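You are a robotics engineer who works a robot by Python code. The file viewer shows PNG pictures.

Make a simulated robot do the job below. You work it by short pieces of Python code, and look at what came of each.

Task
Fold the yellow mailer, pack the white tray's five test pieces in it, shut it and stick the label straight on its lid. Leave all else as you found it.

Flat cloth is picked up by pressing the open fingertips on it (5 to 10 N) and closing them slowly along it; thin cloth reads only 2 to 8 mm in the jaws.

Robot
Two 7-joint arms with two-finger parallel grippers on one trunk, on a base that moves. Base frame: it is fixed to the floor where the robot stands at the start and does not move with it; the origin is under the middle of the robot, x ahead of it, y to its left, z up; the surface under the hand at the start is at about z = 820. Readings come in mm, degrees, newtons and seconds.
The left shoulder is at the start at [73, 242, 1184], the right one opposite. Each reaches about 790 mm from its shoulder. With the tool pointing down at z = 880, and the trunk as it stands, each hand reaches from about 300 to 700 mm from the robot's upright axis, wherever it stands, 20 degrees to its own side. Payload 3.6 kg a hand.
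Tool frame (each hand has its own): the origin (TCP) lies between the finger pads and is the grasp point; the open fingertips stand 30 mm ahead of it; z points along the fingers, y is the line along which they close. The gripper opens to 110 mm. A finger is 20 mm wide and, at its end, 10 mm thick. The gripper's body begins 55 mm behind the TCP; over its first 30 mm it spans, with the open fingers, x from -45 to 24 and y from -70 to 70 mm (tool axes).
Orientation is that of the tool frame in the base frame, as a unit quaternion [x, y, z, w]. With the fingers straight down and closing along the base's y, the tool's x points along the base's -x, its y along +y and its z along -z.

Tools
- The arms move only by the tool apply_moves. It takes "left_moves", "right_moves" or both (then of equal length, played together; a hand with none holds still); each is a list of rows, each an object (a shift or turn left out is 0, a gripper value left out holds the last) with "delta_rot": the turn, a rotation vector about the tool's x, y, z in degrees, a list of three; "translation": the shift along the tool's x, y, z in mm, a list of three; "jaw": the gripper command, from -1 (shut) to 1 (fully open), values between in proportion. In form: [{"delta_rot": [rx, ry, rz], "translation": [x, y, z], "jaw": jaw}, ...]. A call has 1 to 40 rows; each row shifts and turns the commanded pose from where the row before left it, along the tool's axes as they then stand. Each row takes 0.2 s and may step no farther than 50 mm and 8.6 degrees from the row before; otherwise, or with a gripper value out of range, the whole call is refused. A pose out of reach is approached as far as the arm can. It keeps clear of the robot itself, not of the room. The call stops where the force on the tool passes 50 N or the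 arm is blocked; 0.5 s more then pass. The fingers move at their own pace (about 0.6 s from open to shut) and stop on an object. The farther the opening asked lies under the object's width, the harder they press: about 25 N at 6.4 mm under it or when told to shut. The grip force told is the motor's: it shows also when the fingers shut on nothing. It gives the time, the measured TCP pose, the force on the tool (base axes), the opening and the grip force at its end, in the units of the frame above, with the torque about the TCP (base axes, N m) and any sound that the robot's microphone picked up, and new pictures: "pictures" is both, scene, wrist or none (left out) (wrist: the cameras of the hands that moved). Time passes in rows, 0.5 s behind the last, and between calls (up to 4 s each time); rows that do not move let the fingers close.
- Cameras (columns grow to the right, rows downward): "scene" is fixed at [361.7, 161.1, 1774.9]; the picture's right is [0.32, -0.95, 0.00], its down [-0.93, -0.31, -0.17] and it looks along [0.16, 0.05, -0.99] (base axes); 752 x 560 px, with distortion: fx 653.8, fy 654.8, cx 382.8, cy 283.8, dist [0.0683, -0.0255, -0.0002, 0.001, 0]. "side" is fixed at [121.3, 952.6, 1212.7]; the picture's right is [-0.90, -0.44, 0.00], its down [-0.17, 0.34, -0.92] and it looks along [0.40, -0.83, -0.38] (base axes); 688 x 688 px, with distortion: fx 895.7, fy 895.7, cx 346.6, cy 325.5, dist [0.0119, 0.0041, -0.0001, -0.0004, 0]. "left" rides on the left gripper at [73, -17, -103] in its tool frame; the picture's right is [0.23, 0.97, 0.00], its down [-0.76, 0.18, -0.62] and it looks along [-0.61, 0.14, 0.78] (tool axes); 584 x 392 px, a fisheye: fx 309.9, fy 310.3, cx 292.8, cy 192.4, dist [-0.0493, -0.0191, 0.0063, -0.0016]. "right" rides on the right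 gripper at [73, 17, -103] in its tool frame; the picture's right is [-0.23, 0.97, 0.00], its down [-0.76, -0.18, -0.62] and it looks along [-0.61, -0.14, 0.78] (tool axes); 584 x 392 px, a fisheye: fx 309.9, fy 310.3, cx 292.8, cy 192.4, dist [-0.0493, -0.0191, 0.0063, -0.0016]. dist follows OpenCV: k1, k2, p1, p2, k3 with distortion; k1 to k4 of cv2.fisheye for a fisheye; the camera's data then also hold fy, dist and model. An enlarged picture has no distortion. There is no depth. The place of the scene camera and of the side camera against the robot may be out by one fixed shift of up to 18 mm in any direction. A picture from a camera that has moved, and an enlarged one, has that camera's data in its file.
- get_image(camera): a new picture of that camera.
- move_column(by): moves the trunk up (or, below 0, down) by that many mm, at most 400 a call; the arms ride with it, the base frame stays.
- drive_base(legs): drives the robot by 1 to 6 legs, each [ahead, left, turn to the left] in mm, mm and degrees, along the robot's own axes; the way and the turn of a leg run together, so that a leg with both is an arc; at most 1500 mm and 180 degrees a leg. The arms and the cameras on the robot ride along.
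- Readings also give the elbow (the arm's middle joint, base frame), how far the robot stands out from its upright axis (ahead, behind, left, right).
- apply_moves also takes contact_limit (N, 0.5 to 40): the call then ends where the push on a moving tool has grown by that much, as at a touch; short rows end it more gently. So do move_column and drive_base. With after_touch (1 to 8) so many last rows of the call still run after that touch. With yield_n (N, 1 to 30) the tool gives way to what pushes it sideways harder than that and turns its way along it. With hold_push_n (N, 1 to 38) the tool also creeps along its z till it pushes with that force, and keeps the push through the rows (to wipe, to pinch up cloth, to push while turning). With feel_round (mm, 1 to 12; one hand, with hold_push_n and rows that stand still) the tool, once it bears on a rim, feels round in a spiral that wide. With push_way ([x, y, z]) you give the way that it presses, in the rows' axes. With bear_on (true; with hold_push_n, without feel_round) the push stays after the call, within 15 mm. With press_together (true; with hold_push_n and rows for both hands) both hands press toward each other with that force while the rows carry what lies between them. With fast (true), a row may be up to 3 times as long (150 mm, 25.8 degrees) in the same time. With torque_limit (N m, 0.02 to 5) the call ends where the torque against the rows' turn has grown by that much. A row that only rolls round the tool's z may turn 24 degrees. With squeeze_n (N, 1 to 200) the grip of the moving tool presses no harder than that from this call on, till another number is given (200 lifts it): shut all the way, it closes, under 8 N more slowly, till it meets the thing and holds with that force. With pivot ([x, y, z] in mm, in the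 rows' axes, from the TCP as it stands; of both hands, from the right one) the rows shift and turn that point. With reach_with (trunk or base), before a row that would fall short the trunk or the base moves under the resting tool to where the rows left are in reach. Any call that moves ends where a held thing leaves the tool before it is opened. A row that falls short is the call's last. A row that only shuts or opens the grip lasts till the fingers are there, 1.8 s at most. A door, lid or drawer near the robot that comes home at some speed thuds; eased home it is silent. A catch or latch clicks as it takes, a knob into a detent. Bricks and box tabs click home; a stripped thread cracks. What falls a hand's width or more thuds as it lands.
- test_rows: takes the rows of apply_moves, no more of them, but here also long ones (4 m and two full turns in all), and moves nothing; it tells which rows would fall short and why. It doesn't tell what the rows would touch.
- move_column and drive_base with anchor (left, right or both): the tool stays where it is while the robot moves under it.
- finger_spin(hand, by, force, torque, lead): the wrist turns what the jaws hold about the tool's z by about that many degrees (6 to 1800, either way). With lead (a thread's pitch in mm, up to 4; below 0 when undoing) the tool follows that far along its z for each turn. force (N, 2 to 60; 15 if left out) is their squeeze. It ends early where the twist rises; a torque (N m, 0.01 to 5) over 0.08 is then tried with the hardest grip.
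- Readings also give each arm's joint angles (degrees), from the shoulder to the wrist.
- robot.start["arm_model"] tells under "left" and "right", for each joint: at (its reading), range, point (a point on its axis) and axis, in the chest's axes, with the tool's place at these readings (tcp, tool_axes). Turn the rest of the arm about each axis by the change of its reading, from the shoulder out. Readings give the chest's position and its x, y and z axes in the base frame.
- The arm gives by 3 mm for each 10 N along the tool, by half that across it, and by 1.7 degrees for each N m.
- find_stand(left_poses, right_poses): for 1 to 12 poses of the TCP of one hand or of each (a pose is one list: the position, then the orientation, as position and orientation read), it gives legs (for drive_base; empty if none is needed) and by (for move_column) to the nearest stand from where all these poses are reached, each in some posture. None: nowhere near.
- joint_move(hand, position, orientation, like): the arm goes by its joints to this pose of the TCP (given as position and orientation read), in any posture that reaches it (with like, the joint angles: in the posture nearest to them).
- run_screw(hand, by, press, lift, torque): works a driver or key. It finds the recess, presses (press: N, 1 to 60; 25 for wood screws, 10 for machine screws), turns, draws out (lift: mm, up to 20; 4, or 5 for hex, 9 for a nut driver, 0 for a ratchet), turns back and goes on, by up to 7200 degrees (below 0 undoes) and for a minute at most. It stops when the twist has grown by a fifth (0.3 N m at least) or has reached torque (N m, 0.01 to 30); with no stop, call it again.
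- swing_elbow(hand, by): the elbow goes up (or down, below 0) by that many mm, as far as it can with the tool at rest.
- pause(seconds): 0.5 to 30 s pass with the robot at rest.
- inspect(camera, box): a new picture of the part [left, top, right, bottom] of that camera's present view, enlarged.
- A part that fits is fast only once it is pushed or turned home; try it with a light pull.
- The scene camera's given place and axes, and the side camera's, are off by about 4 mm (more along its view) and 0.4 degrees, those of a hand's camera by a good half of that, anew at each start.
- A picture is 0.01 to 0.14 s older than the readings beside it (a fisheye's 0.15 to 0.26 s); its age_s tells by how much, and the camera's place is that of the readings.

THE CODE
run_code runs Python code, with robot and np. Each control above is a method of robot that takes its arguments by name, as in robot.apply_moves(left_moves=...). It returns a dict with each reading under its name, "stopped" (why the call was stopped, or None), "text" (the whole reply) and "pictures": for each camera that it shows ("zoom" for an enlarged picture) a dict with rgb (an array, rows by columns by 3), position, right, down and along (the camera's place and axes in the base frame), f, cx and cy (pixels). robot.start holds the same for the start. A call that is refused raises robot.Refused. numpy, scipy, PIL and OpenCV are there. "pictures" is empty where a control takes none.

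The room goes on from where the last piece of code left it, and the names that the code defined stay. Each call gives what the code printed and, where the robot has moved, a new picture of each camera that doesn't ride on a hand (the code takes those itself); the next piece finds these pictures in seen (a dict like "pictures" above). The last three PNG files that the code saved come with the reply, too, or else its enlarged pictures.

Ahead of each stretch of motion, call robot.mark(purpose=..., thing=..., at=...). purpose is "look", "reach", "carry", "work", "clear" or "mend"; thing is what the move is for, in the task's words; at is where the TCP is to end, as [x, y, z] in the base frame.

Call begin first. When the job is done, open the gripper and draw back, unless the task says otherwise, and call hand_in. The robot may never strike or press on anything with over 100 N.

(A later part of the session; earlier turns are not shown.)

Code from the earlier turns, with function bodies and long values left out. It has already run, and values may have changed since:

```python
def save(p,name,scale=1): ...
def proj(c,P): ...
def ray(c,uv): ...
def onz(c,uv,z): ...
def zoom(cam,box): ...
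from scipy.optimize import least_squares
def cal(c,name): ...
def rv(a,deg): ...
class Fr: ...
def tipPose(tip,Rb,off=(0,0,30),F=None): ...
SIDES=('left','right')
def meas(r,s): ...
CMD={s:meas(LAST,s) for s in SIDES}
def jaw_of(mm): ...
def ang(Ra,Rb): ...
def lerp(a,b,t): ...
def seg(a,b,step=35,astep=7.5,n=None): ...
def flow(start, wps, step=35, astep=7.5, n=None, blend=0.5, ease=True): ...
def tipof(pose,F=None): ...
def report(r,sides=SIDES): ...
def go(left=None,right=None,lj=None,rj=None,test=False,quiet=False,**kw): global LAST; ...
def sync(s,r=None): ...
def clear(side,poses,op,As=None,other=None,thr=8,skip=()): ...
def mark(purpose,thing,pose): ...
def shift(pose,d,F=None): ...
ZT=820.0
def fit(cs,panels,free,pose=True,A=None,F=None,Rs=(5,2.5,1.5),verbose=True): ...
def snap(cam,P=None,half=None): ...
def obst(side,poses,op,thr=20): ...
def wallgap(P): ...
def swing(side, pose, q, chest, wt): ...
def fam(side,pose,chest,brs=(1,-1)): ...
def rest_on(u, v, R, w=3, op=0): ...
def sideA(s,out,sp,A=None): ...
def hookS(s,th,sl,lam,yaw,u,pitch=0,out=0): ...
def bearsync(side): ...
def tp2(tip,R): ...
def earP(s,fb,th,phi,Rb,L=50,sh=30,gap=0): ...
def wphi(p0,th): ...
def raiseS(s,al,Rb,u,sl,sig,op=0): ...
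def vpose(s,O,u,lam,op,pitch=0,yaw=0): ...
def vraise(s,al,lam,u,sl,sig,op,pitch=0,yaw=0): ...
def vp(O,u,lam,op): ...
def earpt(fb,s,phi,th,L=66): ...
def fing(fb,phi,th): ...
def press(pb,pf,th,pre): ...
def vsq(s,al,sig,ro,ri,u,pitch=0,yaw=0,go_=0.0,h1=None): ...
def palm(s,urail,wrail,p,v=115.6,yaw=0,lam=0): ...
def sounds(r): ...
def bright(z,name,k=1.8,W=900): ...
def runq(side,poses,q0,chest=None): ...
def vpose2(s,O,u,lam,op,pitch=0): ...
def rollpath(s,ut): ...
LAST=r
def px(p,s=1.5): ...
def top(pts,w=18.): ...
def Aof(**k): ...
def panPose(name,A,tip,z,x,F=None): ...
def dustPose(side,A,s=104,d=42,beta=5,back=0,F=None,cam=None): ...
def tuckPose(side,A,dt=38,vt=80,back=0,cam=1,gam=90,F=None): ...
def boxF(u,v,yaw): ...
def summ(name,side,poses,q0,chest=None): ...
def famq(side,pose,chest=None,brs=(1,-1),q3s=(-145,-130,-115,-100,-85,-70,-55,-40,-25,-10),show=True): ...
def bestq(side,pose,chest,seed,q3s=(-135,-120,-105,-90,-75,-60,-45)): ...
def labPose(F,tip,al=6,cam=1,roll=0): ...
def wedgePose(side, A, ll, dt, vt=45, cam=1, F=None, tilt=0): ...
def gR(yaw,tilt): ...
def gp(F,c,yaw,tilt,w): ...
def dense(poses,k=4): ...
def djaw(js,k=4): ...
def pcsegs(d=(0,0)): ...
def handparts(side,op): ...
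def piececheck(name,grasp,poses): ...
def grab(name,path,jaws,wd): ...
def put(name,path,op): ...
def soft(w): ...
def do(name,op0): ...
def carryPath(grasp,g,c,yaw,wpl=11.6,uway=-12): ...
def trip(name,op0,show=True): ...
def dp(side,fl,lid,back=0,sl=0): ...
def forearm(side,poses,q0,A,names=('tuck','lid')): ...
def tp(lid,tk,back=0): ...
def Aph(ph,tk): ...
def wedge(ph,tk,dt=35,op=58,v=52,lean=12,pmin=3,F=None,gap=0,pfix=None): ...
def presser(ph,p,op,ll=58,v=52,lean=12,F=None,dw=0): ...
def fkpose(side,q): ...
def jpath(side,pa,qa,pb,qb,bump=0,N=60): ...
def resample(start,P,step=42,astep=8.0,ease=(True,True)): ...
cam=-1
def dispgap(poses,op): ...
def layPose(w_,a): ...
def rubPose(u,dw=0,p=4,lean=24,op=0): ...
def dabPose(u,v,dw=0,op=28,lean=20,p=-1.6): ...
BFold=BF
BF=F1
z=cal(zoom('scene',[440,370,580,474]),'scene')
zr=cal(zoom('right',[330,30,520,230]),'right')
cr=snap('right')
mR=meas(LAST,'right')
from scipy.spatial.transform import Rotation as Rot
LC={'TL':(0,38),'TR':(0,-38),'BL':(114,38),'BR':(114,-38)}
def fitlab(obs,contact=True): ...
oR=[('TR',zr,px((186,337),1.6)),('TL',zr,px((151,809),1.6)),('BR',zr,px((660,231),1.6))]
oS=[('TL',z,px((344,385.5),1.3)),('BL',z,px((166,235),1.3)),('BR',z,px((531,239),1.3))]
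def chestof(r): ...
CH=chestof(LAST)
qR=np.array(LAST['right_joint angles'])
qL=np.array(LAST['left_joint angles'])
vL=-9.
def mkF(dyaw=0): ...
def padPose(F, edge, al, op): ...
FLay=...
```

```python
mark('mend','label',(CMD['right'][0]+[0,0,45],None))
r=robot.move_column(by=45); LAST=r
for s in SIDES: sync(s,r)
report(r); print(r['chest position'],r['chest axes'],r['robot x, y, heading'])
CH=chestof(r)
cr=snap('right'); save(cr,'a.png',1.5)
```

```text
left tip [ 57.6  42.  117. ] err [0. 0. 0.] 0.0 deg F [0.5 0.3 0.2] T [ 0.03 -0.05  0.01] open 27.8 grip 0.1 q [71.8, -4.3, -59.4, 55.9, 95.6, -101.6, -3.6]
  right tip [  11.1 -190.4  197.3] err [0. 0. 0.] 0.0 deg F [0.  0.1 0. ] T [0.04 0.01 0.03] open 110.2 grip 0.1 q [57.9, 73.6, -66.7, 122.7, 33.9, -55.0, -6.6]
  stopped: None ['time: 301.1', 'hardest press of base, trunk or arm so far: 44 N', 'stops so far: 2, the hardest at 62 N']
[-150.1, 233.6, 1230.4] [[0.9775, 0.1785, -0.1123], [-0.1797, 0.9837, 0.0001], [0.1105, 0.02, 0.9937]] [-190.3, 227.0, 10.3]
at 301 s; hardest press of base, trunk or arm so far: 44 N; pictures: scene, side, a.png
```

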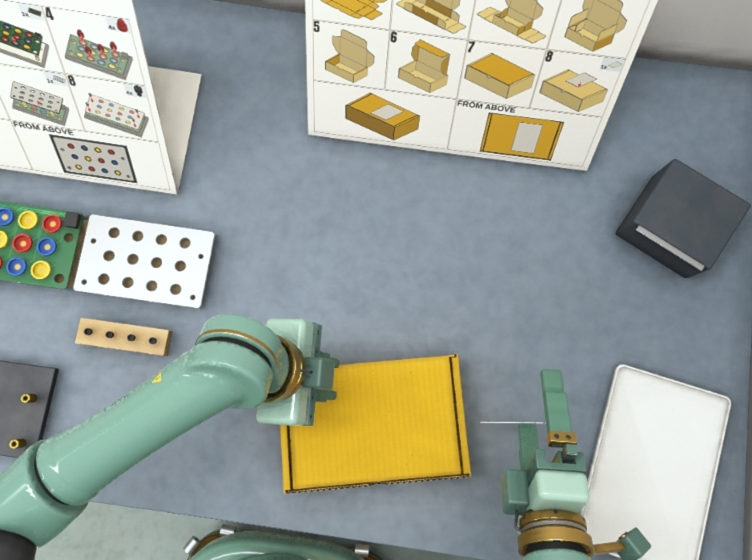

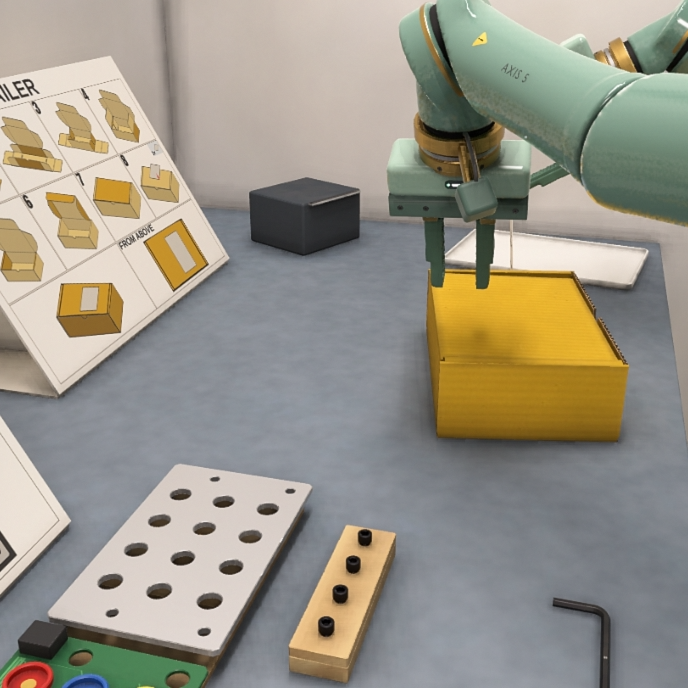

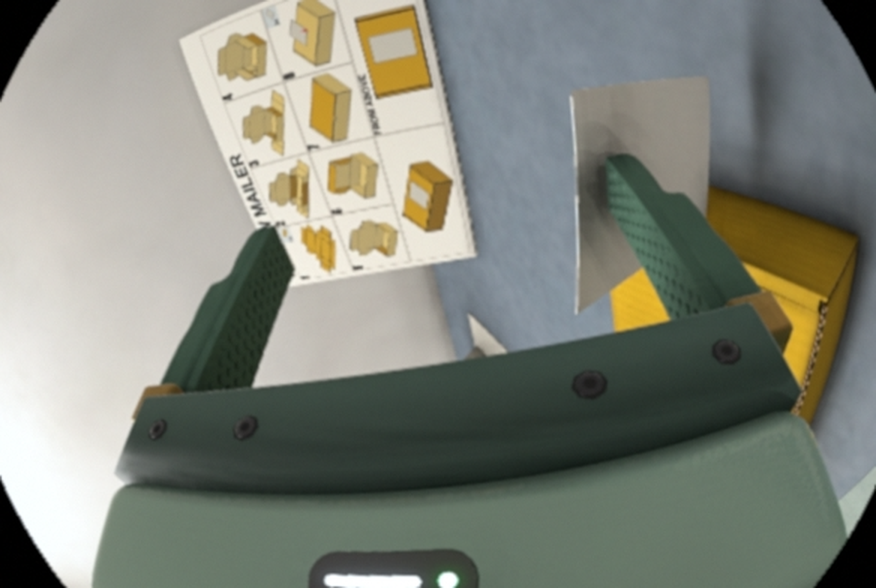

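```python
sc=snap('scene'); sd=snap('side'); cl=snap('left')
BF,_=fit([sc,sd],['front','back','outL','outR'],[],F=BF,Rs=(4,2.5,1.5))
qR=np.array(LAST['right_joint angles']); qL=np.array(LAST['left_joint angles'])
Fh=mkF(-7)
e0=Fh.inv(CMD['right'][0]+CMD['right'][1]@np.array([0,55,30.])); print(e0, ang(CMD['right'][1],labPose(Fh,(0,0,0),30,-1)[1]))
Rend=labPose(Fh,(0,0,0),72,-1)[1]
e1=np.array([e0[0],e0[1]+12,196.])
ts=np.cumsum([0.4,0.8,1,1,1,1,0.8,0.4]); ts/=ts[-1]
ops=list(110-(110-24)*ts)
Rp=[]
for t,o in zip(ts,ops):
    R=lerp((np.zeros(3),CMD['right'][1]),(np.zeros(3),Rend),t)[1]; E=Fh.P(e0+(e1-e0)*np.array([t,t*t,t]))
    Rp.append((E-R@np.array([0,o/2,30.]),R))
Rp+= [Rp[-1]]*3
rj=[jaw_of(o) for o in [110]+ops[:-1]]+[jaw_of(16),jaw_of(6),-1]
Lw=dabPose(19,72,42,lean=30)
Lp=flow(CMD['left'],[Lw],n=6)
summ('tilt','right',Rp,qR); summ('wait','left',Lp,qL)
clear('right',Rp,ops+[20,10,0],other=(Lp,28)); clear('left',Lp,28); obst('right',Rp,110)
go(Lp,Rp,None,rj,test=True)
```

```text
fit n {'front': 68, 'back': 0, 'outL': 27, 'outR': 28} med 0.67 d [ 0.03  0.38 -0.17] {} yaw 23.55
[   6.37316534 -178.2212765   149.56262923] 1.8609765400535945
  tilt       right n11 margin   22 wall   59 table  263 err 0.000 maxstep  13 elbow w 374 end [  83.   58.  -72.  102.  105. -100.  -23.]
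  wait       left  n 6 margin   20 wall  999 table  183 err 0.000 maxstep   6 elbow w 250 end [ 63.   9. -61.  83.  91. -92.  12.]
clear right {'hand': (193.2, 0)}
clear left {}
obst right {}
test 11 rows: every row is in reach
at 305 s; hardest press of base, trunk or arm so far: 44 N; pictures: scene, side
```

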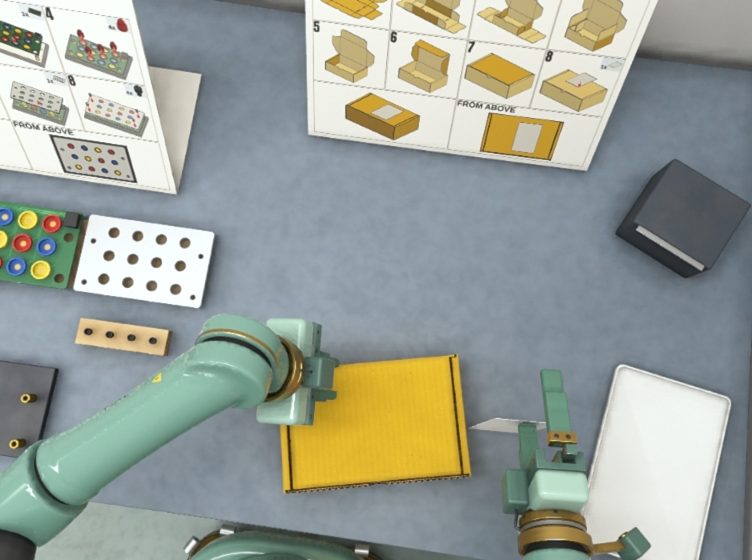

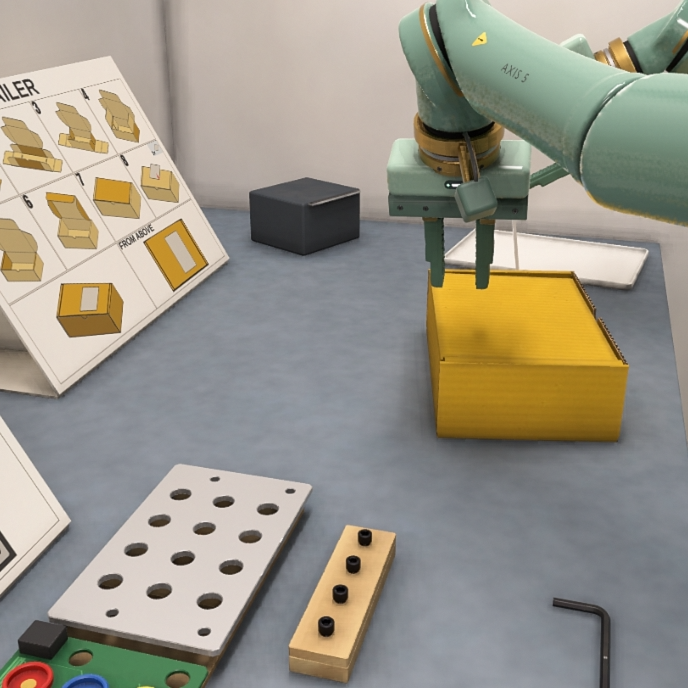

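```python
mark('mend','label',Rp[-1])
r=go(Lp,Rp,None,rj,squeeze_n=8)
cr=snap('right'); save(cr,'a.png',1.5); cl=snap('left'); save(cl,'b.png',1.5)
```

```text
left tip [ 17.6  64.2 121.5] err [-1.6  0.9  1.4] 0.2 deg F [0.3 0.5 0.6] T [ 0.02  0.01 -0.01] open 27.8 grip 0.2 q [60.9, 7.8, -57.0, 83.8, 89.3, -96.0, 12.0]
  right tip [  -3.6 -175.9  200.6] err [-1.   0.2  1. ] 0.2 deg F [-0.2 -0.4  0.3] T [0.02 0.   0.02] open 0.0 grip 9.3 q [82.6, 58.5, -71.5, 102.3, 105.0, -100.5, -23.2]
  stopped: None ['time: 312.6', "left joints allow a turn about the tool's z of: [180.0, -160.0]", "right joints allow a turn about the tool's z of: [200.0, -150.0]", 'hardest press of base, trunk or arm so far: 44 N', 'stops so far: 2, the hardest at 62 N']
at 313 s; hardest press of base, trunk or arm so far: 44 N; pictures: scene, side, a.png, b.png
```

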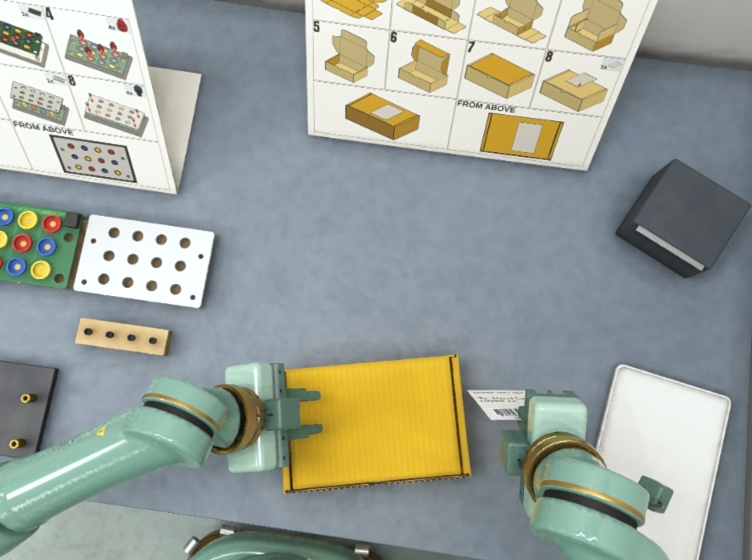

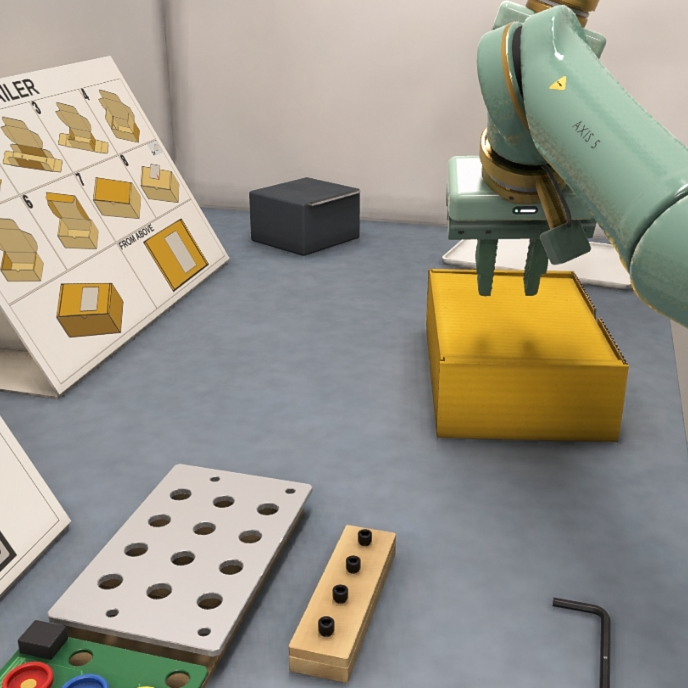

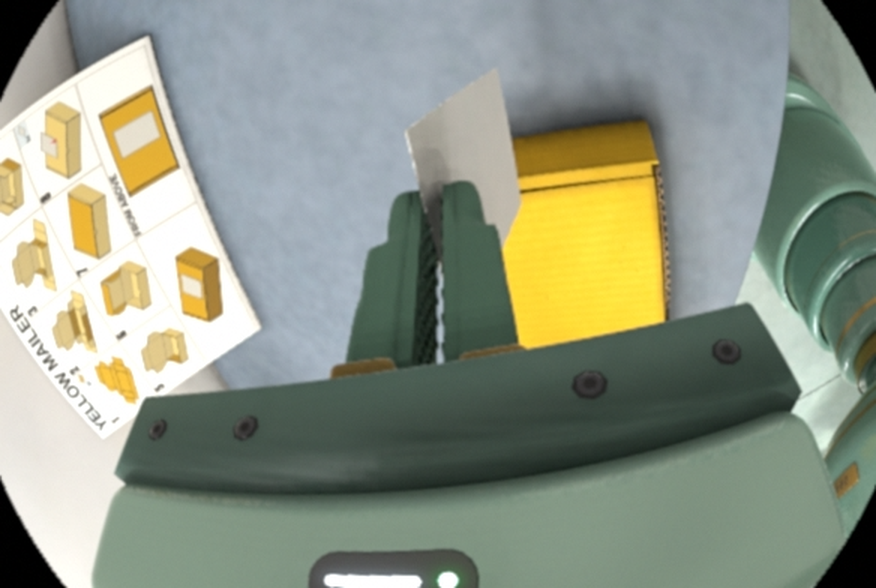

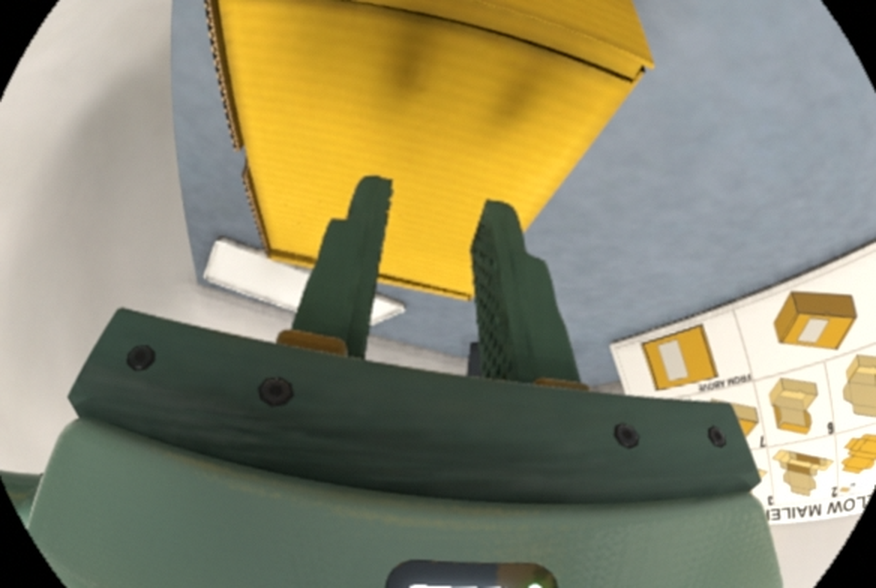

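```python
zr=cal(zoom('right',[230,30,380,200]),'right'); save(zr,'a.png',1.6)
z=cal(zoom('scene',[450,360,560,442]),'scene'); save(z,'b.png',1.3); print(zr['rgb'].shape,z['rgb'].shape)
```

```text
(584, 584, 3) (561, 752, 3)
at 313 s; hardest press of base, trunk or arm so far: 44 N; pictures: a.png, b.png
```

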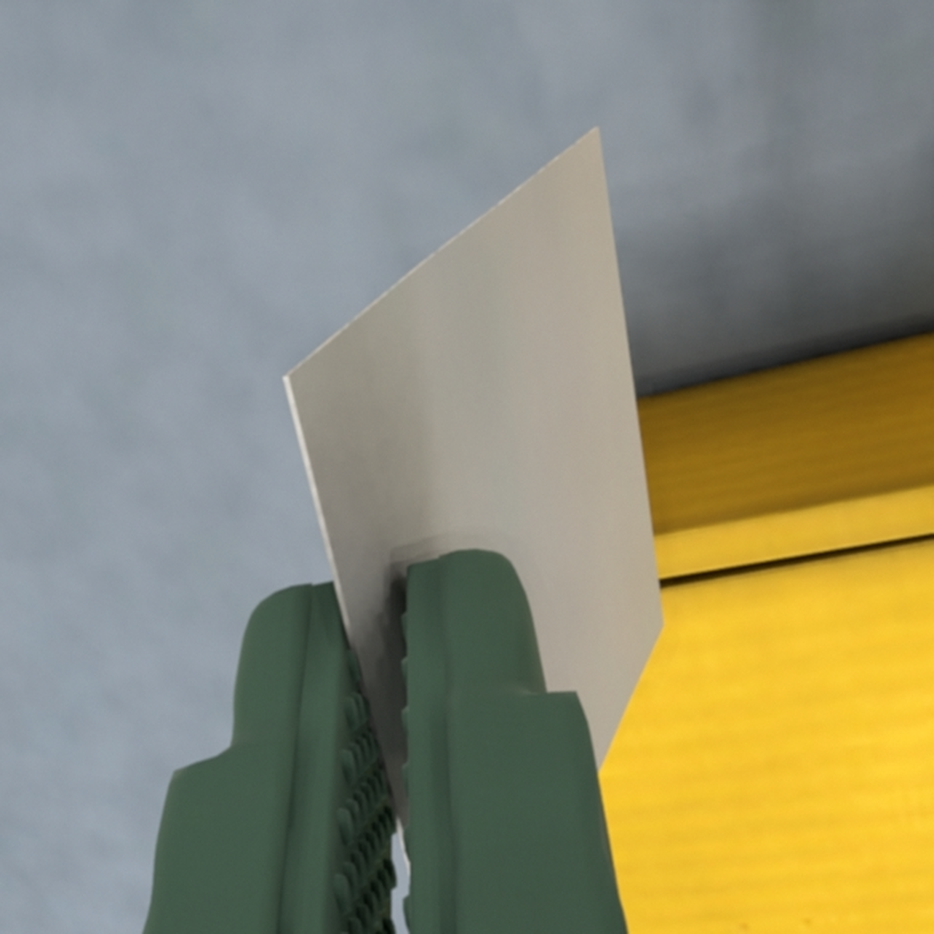

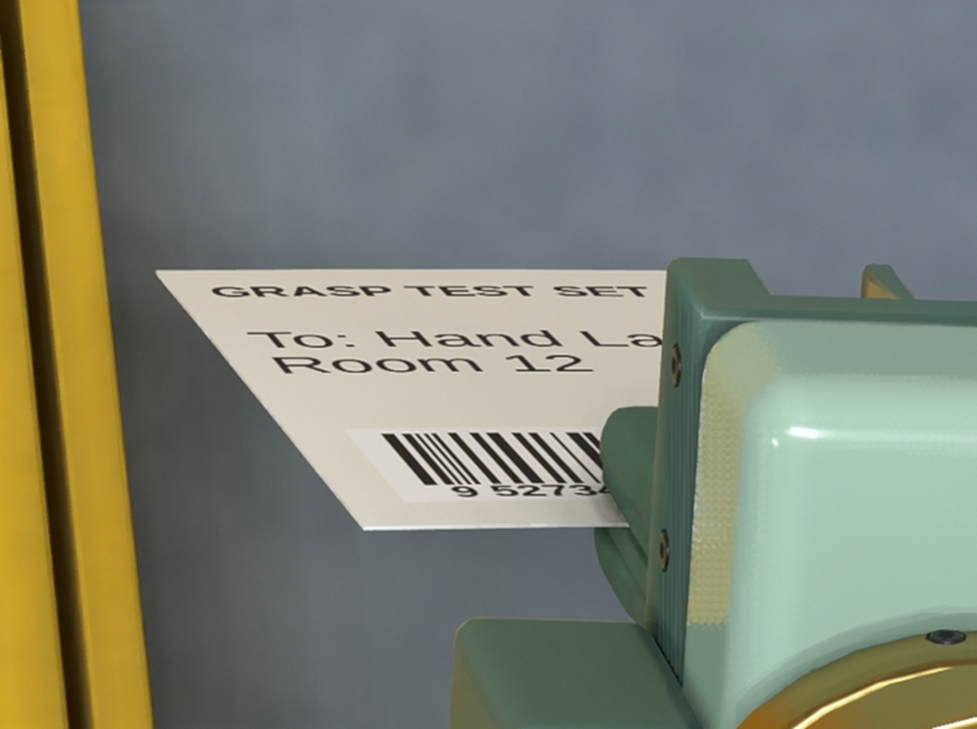

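```python
mR=meas(LAST,'right')
# label model in tool axes: along=+z, left=-x, down=+y
def labpts(x):
    psi,tab,lat,bend=x[:4]
    a=np.array([-np.sin(np.radians(psi)),0,np.cos(np.radians(psi))]); l=np.array([-np.cos(np.radians(psi)),0,-np.sin(np.radians(psi))])
    o=np.array([0,x[4],30.])-a*tab-l*lat
    b=a*np.cos(np.radians(bend))+np.array([0,1,0])*np.sin(np.radians(bend))
    T={'TL':o+38*l,'TR':o-38*l,'BL':o+38*a+76*b+38*l,'BR':o+38*a+76*b-38*l}
    return {k:mR[0]+mR[1]@v for k,v in T.items()}
ob=[('TR',zr,px((286,377),1.6)),('BR',zr,px((598,127),1.6)),('BL',zr,px((663,625),1.6)),('TL',z,px((363,529),1.3)),('BL',z,px((156,270),1.3))]
def f(x):
    P=labpts(x); return np.concatenate([(proj(c,P[k])[0]-uv)*np.linalg.norm(P[k]-c['position'])/c['f'] for k,c,uv in ob])
s=least_squares(f,[5,12,-5,10,0]); print('psi,tab,lat,bend,dy',s.x.round(1),s.fun.round(1))
print({k:BF.inv(v).round(1) for k,v in labpts(s.x).items()})
XL=s.x
```

```text
psi,tab,lat,bend,dy [ 5.5  3.  -5.2 19.7  1.5] [  2.9  -2.5 -10.9   1.9  -9.9  -2.7  -3.2  -2.8  -2.4  21.3]
{'TL': array([  -2.1, -133.1,  207. ]), 'TR': array([  -9. , -208.4,  199.9]), 'BL': array([   8.2, -123.4,   95.4]), 'BR': array([   1.3, -198.8,   88.3])}
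at 313 s; hardest press of base, trunk or arm so far: 44 N; pictures: none, as the robot has not moved
```

```python
def fl(ob,prior=0.3):
    def f(x):
        P=labpts(x); return np.r_[np.concatenate([(proj(c,P[k])[0]-uv)*np.linalg.norm(P[k]-c['position'])/c['f'] for k,c,uv in ob]),prior*(x[1]-11),prior*(x[2]+5.6),prior*x[4]]
    s=least_squares(f,[5,12,-5,10,0]); print('psi,tab,lat,bend,dy',s.x.round(1),s.fun.round(1)); return s.x
fl(ob[:3]); fl(ob[3:])
print(z['age_s'],zr['age_s'],zr['position'],cr['position'],mR[0]+mR[1]@np.array([73,17,-103]))
for k,c,uv in ob: 
    d=ray(c,uv)[0]; n=mR[1][:,1]; t=((mR[0]-c['position'])@n)/(d@n); print(k,((c['position']+t*d-mR[0])@mR[1]).round(1))
```

```text
psi,tab,lat,bend,dy [ 5.2 11.2 -4.9 28.3 -0.5] [ 0.   0.  -0.3  0.1  0.3 -0.1  0.1  0.2 -0.2]
psi,tab,lat,bend,dy [ 5.8 11.7 -4.5  2.4  1.1] [-0.1 -0.1 -0.  -0.   0.2  0.3  0.3]
0.036 0.25 [ 365.01166021  -71.91705795 1140.2266979 ] [ 365.01166021  -71.91705795 1140.2266979 ] [ 365.38914946  -71.48408089 1141.89115106]
TR [35.1  0.  18.3]
BR [ 122.5   -0.  -331.5]
BL [ 202.9    0.  -331.4]
TL [-41.6   0.   10.8]
BL [-54.5  -0.  113.5]
at 313 s; hardest press of base, trunk or arm so far: 44 N; pictures: none, as the robot has not moved
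```

```python
PSI,TAB,LAT=5.5,11.4,-4.8
def lay2(w_,a,F=None,du=0):
    F=F or FLay; ov=38-TAB; ar=np.radians(a)
    h=min(max(w_-ov*np.sin(ar)-73.0,0),31.5); u=57-np.sqrt(75.3**2-h**2)-ov*np.cos(ar)+du
    V=labPose(F,(u,0,w_),a,-1); E=V[0]+V[1]@np.array([0,0,30.])      # virtual tool, aligned with the label
    c_,s_=np.cos(np.radians(PSI)),np.sin(np.radians(PSI))
    Rl=np.c_[[c_,0,s_],[0,1,0],[-s_,0,c_]]                            # label axes in the tool frame
    R=V[1]@Rl.T; E=E+V[1]@np.array([-LAT,0,0])
    return E-R@np.array([0,0,30.]),R
FLay=mkF(0)
qR=np.array(LAST['right_joint angles'])
P0=lay2(146,6.5)
midp=lerp(CMD['right'],P0,0.5); midp=(midp[0]+[0,0,12],midp[1])
Rp=flow(CMD['right'],[midp,P0],n=12,step=25)
def drop(p):
    a=np.degrees(np.arcsin(-p[1][2,2])); return tipof(p)[2]-26.6*np.sin(np.radians(a))-76*np.sin(np.radians(min(90,a+20*np.cos(np.radians(a))+13)))
print([round(drop(p)) for p in Rp], tipof(P0).round(1), np.degrees(np.arctan2(*(BF.R.T@P0[1][:,2])[[1,0]])))
q=summ('carry','right',Rp,qR)
LAYS=[(135,6.5),(124,6.5),(116,7),(110,8.5),(103,12),(96,16),(90,20.5),(86,23.5),(84,25)]
lp=[lay2(w,a) for w,a in LAYS]; q=summ('lay','right',lp,q)
summ('out','right',seg(lp[-1],shift(lp[-1],(-45,0,8)),n=4),q)
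clear('right',Rp+lp,0,other=(CMD['left'],28)); obst('right',Rp+lp,0)
go(None,Rp+lp,test=True)
```

```text
[97, 95, 93, 93, 92, 92, 92, 92, 91, 92, 94, 95] [-37.8 -13.8 146. ] -5.5353632322684785
  carry      right n12 margin    8 wall   79 table  141 err 0.000 maxstep  13 elbow w 222 end [ 36.  51. -79. 129. -24. -82.  26.]
  lay        right n 9 margin   16 wall  127 table  116 err 0.000 maxstep   7 elbow w 218 end [ 36.  50. -76. 128.  -2. -81.  15.]
  out        right n 4 margin    8 wall  114 table  147 err 0.000 maxstep   2 elbow w 222 end [ 30.  54. -76. 136.  -5. -85.  16.]
clear right {'hand': (66.2, 14), ('lid', 'f+'): (2.7, 20)}
obst right {}
test 21 rows: every row is in reach
at 313 s; hardest press of base, trunk or arm so far: 44 N; pictures: scene, side
```

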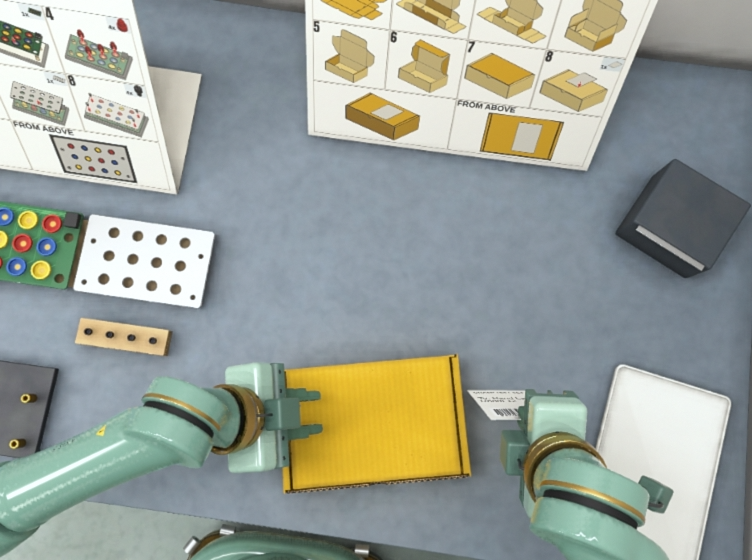

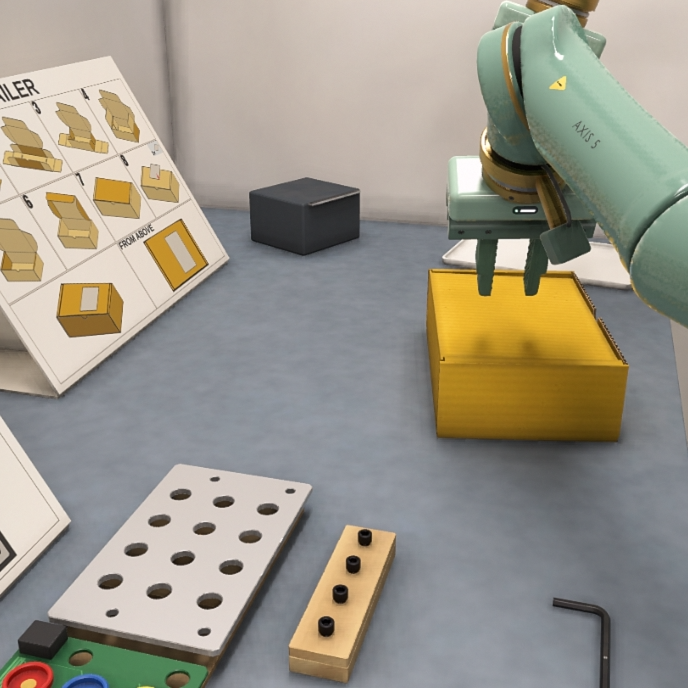

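```python
P0=lay2(140,6.5)
midp=lerp(CMD['right'],P0,0.5); midp=(midp[0]+[0,0,12],midp[1])
Rp=flow(CMD['right'],[midp,P0],n=12,step=25)
mark('mend','label',lp[-1])
r=go(None,Rp)
z=snap('scene',(0,-5,75),110); save(z,'a.png',1.3)
zs=snap('side',(0,-5,90),130); save(zs,'b.png',1.3)
```

```text
right tip [-39.  -13.5 139. ] err [-1.2  0.4 -0.9] 0.3 deg F [0.1 0.3 0.3] T [-0.02 -0.01 -0.02] open 0.3 grip 10.9 q [35.9, 50.8, -79.8, 128.2, -24.4, -81.6, 27.0]
  stopped: None ['time: 315.4', "right joints allow a turn about the tool's z of: [260.0, -250.0]", 'hardest press of base, trunk or arm so far: 44 N', 'stops so far: 2, the hardest at 62 N']
at 315 s; hardest press of base, trunk or arm so far: 44 N; pictures: scene, side, a.png, b.png
```

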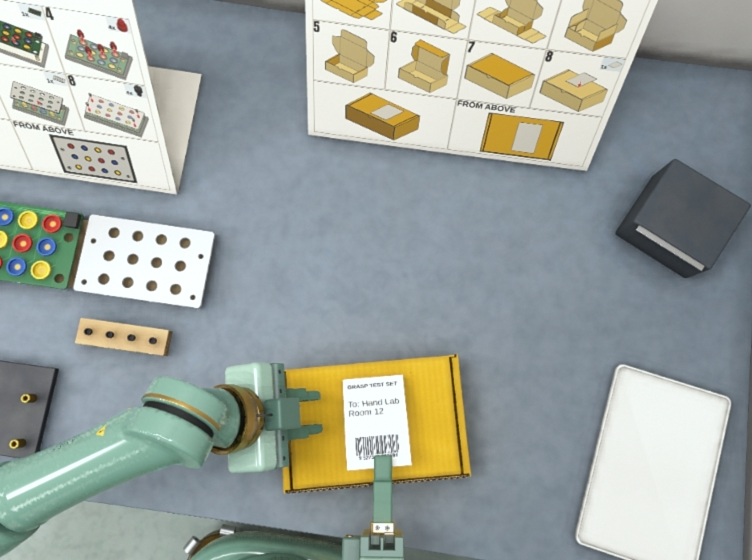

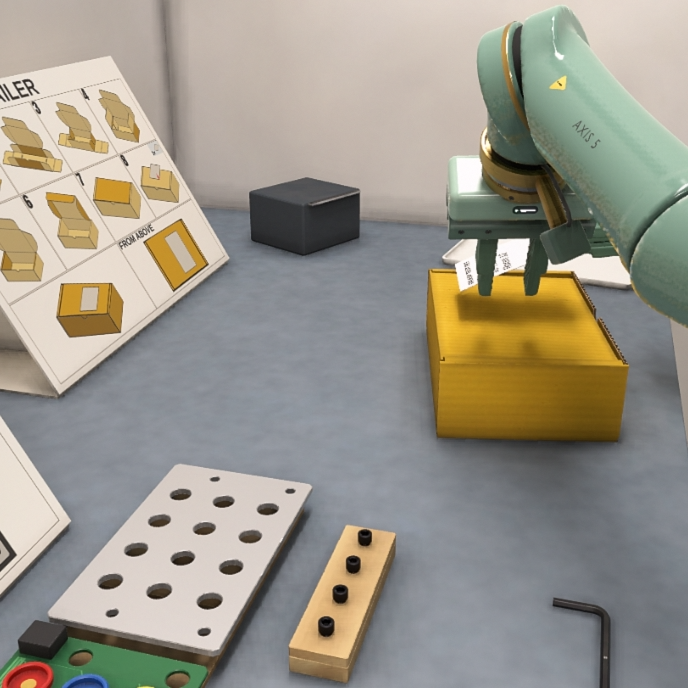

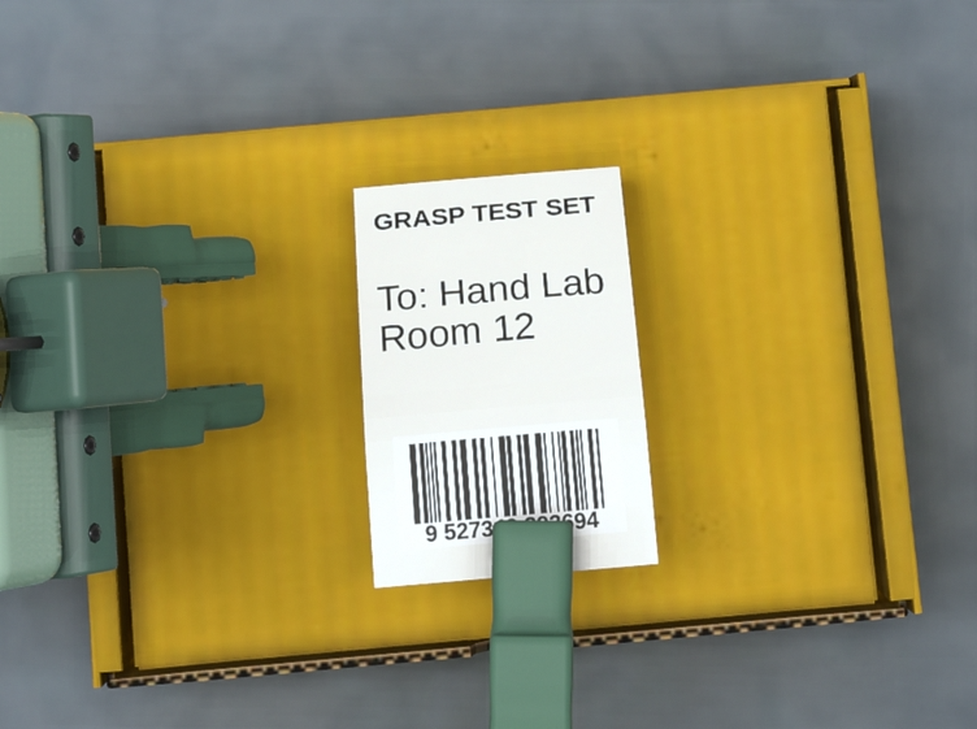

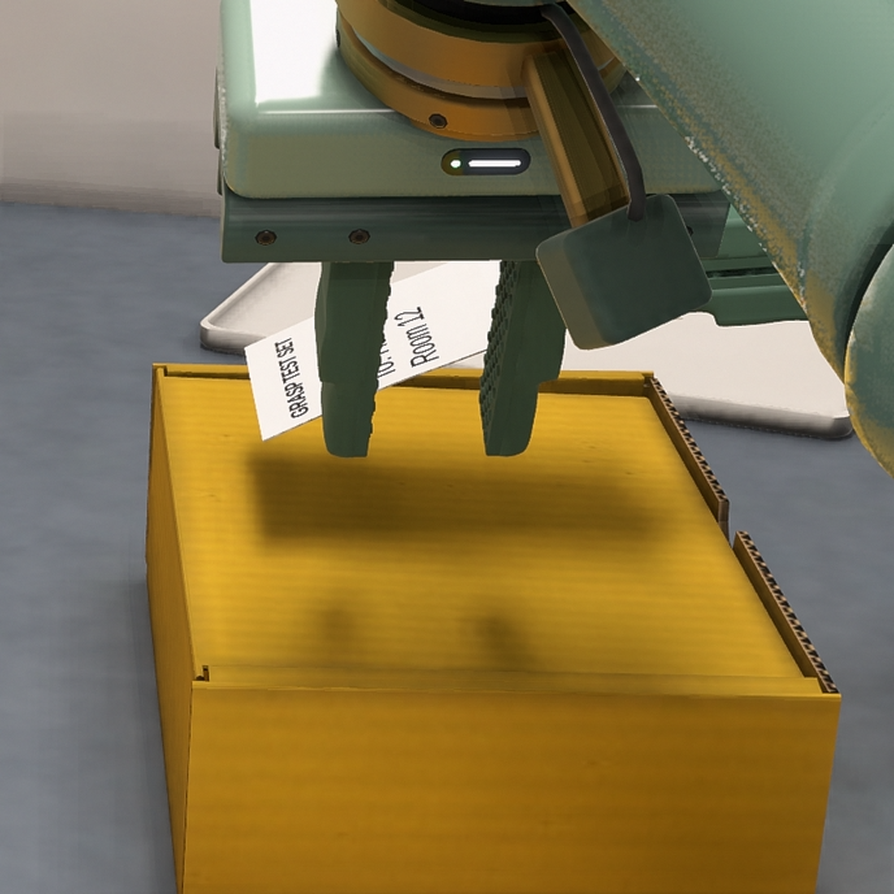

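```python
FLay=Fr(BF.P((1.0,vL-0.4,0.9)),BF.yaw)
LAYS=[(131,6.5),(122,6.5),(115,7),(109,8.5),(103,12),(96,16),(90,20.5),(86,23.5),(84.2,25)]
lp=[lay2(w,a) for w,a in LAYS]
mark('mend','label',lp[-1])
r=go(None,lp,contact_limit=4)
z=snap('scene',(0,-5,75),110); save(z,'a.png',1.3)
zs=snap('side',(0,-5,80),110); save(zs,'b.png',1.3)
cr=snap('right'); save(cr,'c.png',1.6)
```

```text
right tip [-42.6 -13.5  85.9] err [-1.3  0.6  0.7] 0.3 deg F [-0.  -0.9  0.4] T [ 0.03 -0.01 -0.01] open 0.3 grip 10.8 q [38.7, 50.3, -79.0, 128.1, -1.3, -81.8, 16.9]
  stopped: None ['time: 317.9', "right joints allow a turn about the tool's z of: [240.0, -240.0]", 'hardest press of base, trunk or arm so far: 44 N', 'stops so far: 2, the hardest at 62 N']
at 318 s; hardest press of base, trunk or arm so far: 44 N; pictures: scene, side, a.png, b.png, c.png
```

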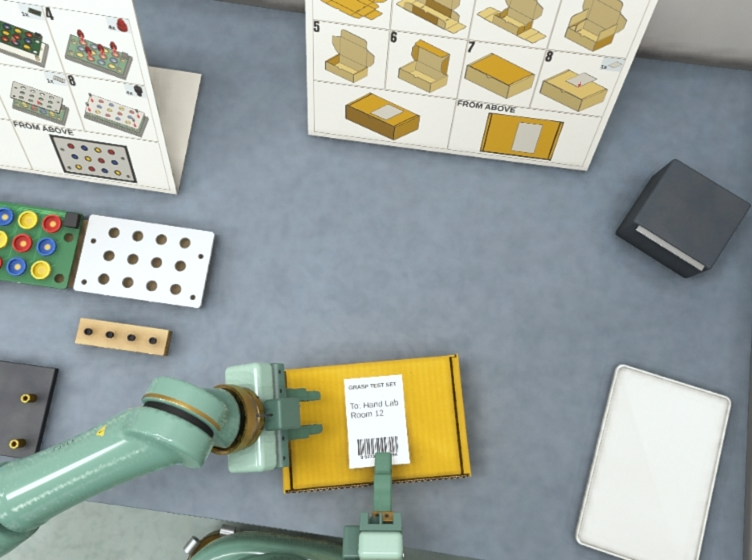

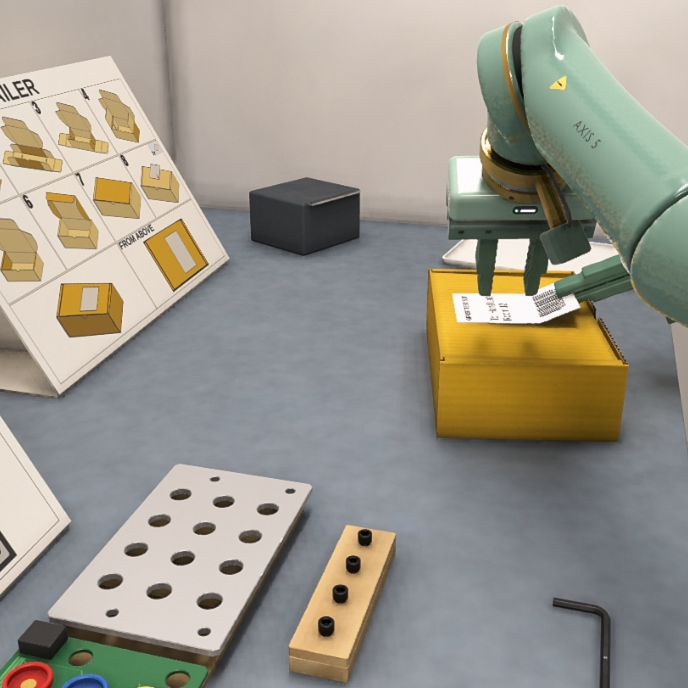

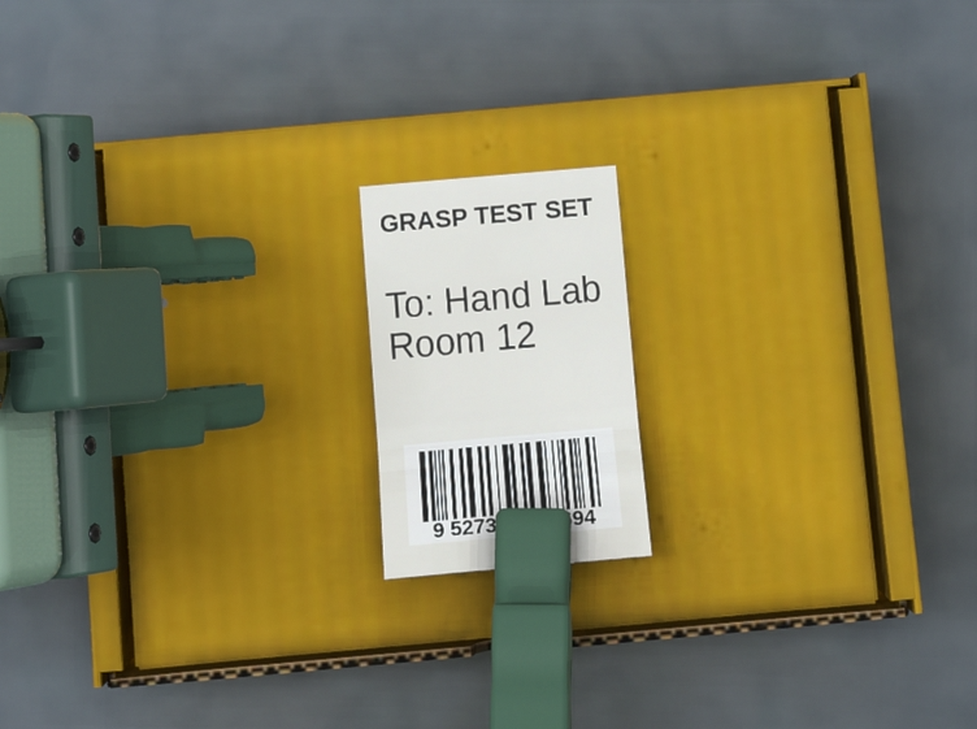

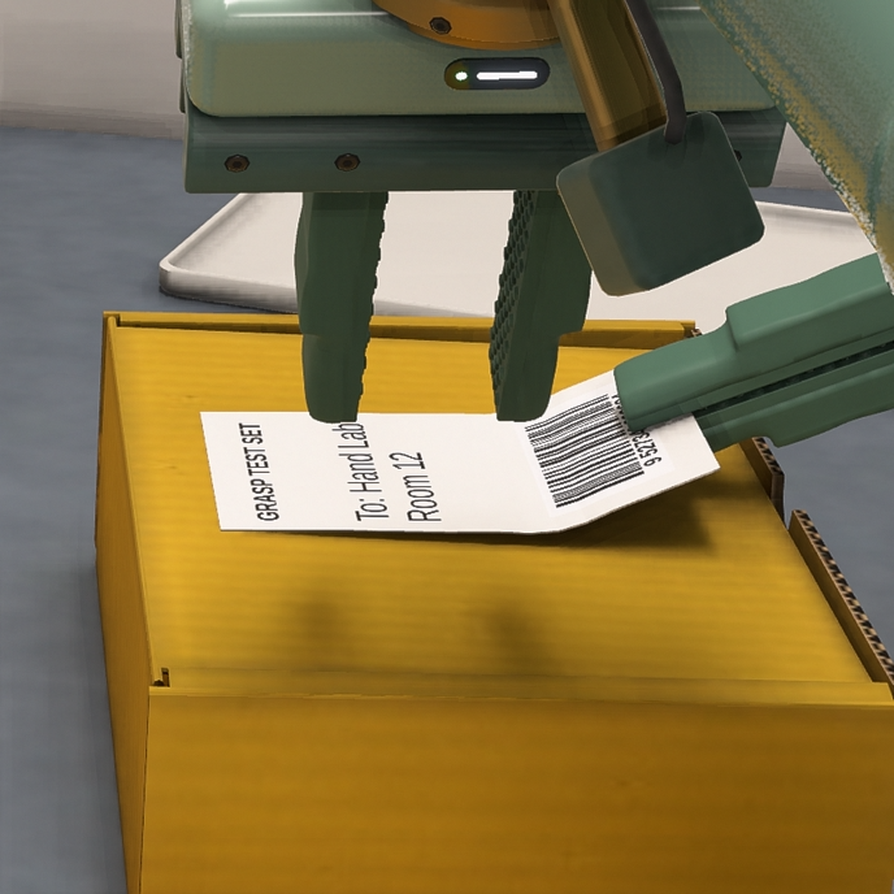

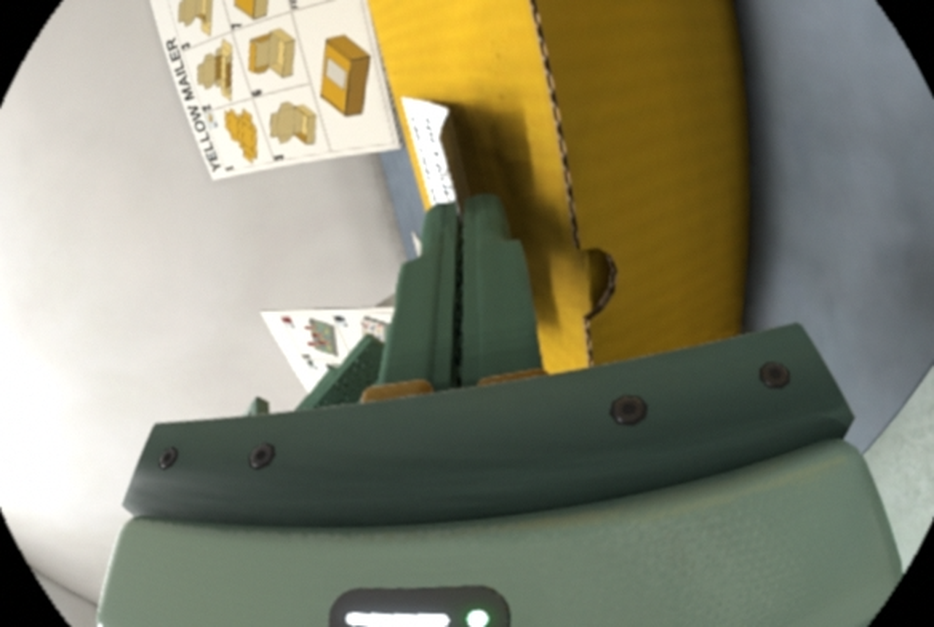

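```python
for nm,uv,w in [('FL',(360,187),74.5),('FR',(615,165),74.5),('NL',(384,579),90),('NR',(652,555),90)]:
    print(nm,BF.inv(onz(z,px(uv,1.3),ZT+w)[0]).round(1))
for nm,uv in [('boxBR',(864,73)),('boxFR',(921,613)),('boxFL',(94,687))]:
    print(nm,BF.inv(onz(z,px(uv,1.3),ZT+74.5)[0]).round(1))
qL=np.array(LAST['left_joint angles'])
def dab(u,v,dw=0,p=-1.6,lean=28):
    return shift(dabPose(u,v,dw,lean=lean,p=p),(1.3,-0.8+0.25*min(dw,0),-1.0))
Lp=flow(CMD['left'],[dab(19,17,14),dab(19,16,3)],step=25)+[dab(19,16,-1.5),dab(19,16,-4)]
print(len(Lp)); q=summ('dab1','left',Lp,qL); q=summ('dab2','left',flow(Lp[-1],[dab(19,-34,0)]),q)
Rlow=shift(CMD['right'],(0,0,-1.8))
clear('left',[dab(19,v,0) for v in (16,-9,-34)],28,other=(Rlow,24),thr=3)
```

```text
FL [56.  28.9 74.5]
FR [ 55.8 -46.7  74.5]
NL [-54.8  29.8  90. ]
NR [-54.9 -46.6  90. ]
boxBR [  76.3 -122.9   74.5]
boxFR [ -79.4 -122.8   74.5]
boxFL [-79.  116.   74.5]
6
  dab1       left  n 6 margin   19 wall  999 table  174 err 0.000 maxstep   7 elbow w 248 end [ 63.  -4. -62.  64.  83. -86.   3.]
  dab2       left  n 2 margin    9 wall  999 table  193 err 0.000 maxstep   9 elbow w 277 end [ 67. -14. -62.  47.  82. -81.  -3.]
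clear left {('lid', 'f+'): (-1.8, 2), ('lid', 'f-'): (-0.2, 2), 'hand': (23.4, 1)}
at 318 s; hardest press of base, trunk or arm so far: 44 N; pictures: none, as the robot has not moved
```

```python
Lp=flow(CMD['left'],[dab(18,17,14),dab(18,16,3)],step=25)+[dab(18,16,-1.5),dab(18,16,-4)]+[dab(18,16,-4)]*3
Rp=seg(CMD['right'],Rlow,n=3)
mark('work','label',Lp[-1])
r=go(Lp,Rp)
zs=snap('side',(0,-5,80),110); save(zs,'b.png',1.3)
cl=snap('left'); save(cl,'c.png',1.6)
```

```text
left tip [18.8  6.4 78.9] err [-0.8  1.1  6. ] 0.5 deg F [-0.1  2.5  9.3] T [ 0.03 -0.16  0.04] open 27.7 grip 0.2 q [61.4, -4.1, -59.4, 65.1, 81.4, -88.0, 3.6]
  right tip [-40.7 -14.7  84.8] err [ 0.8 -0.4  1.7] 0.5 deg F [ 1.4 -0.1  0.6] T [0.03 0.28 0.  ] open 0.6 grip 11.7 q [38.9, 50.1, -78.8, 127.8, -0.4, -81.7, 16.4]
  stopped: None ['time: 320.5', "left joints allow a turn about the tool's z of: [170.0, -170.0]", "right joints allow a turn about the tool's z of: [240.0, -240.0]", 'hardest press of base, trunk or arm so far: 44 N', 'stops so far: 2, the hardest at 62 N']
at 320 s; hardest press of base, trunk or arm so far: 44 N; pictures: scene, side, b.png, c.png
```

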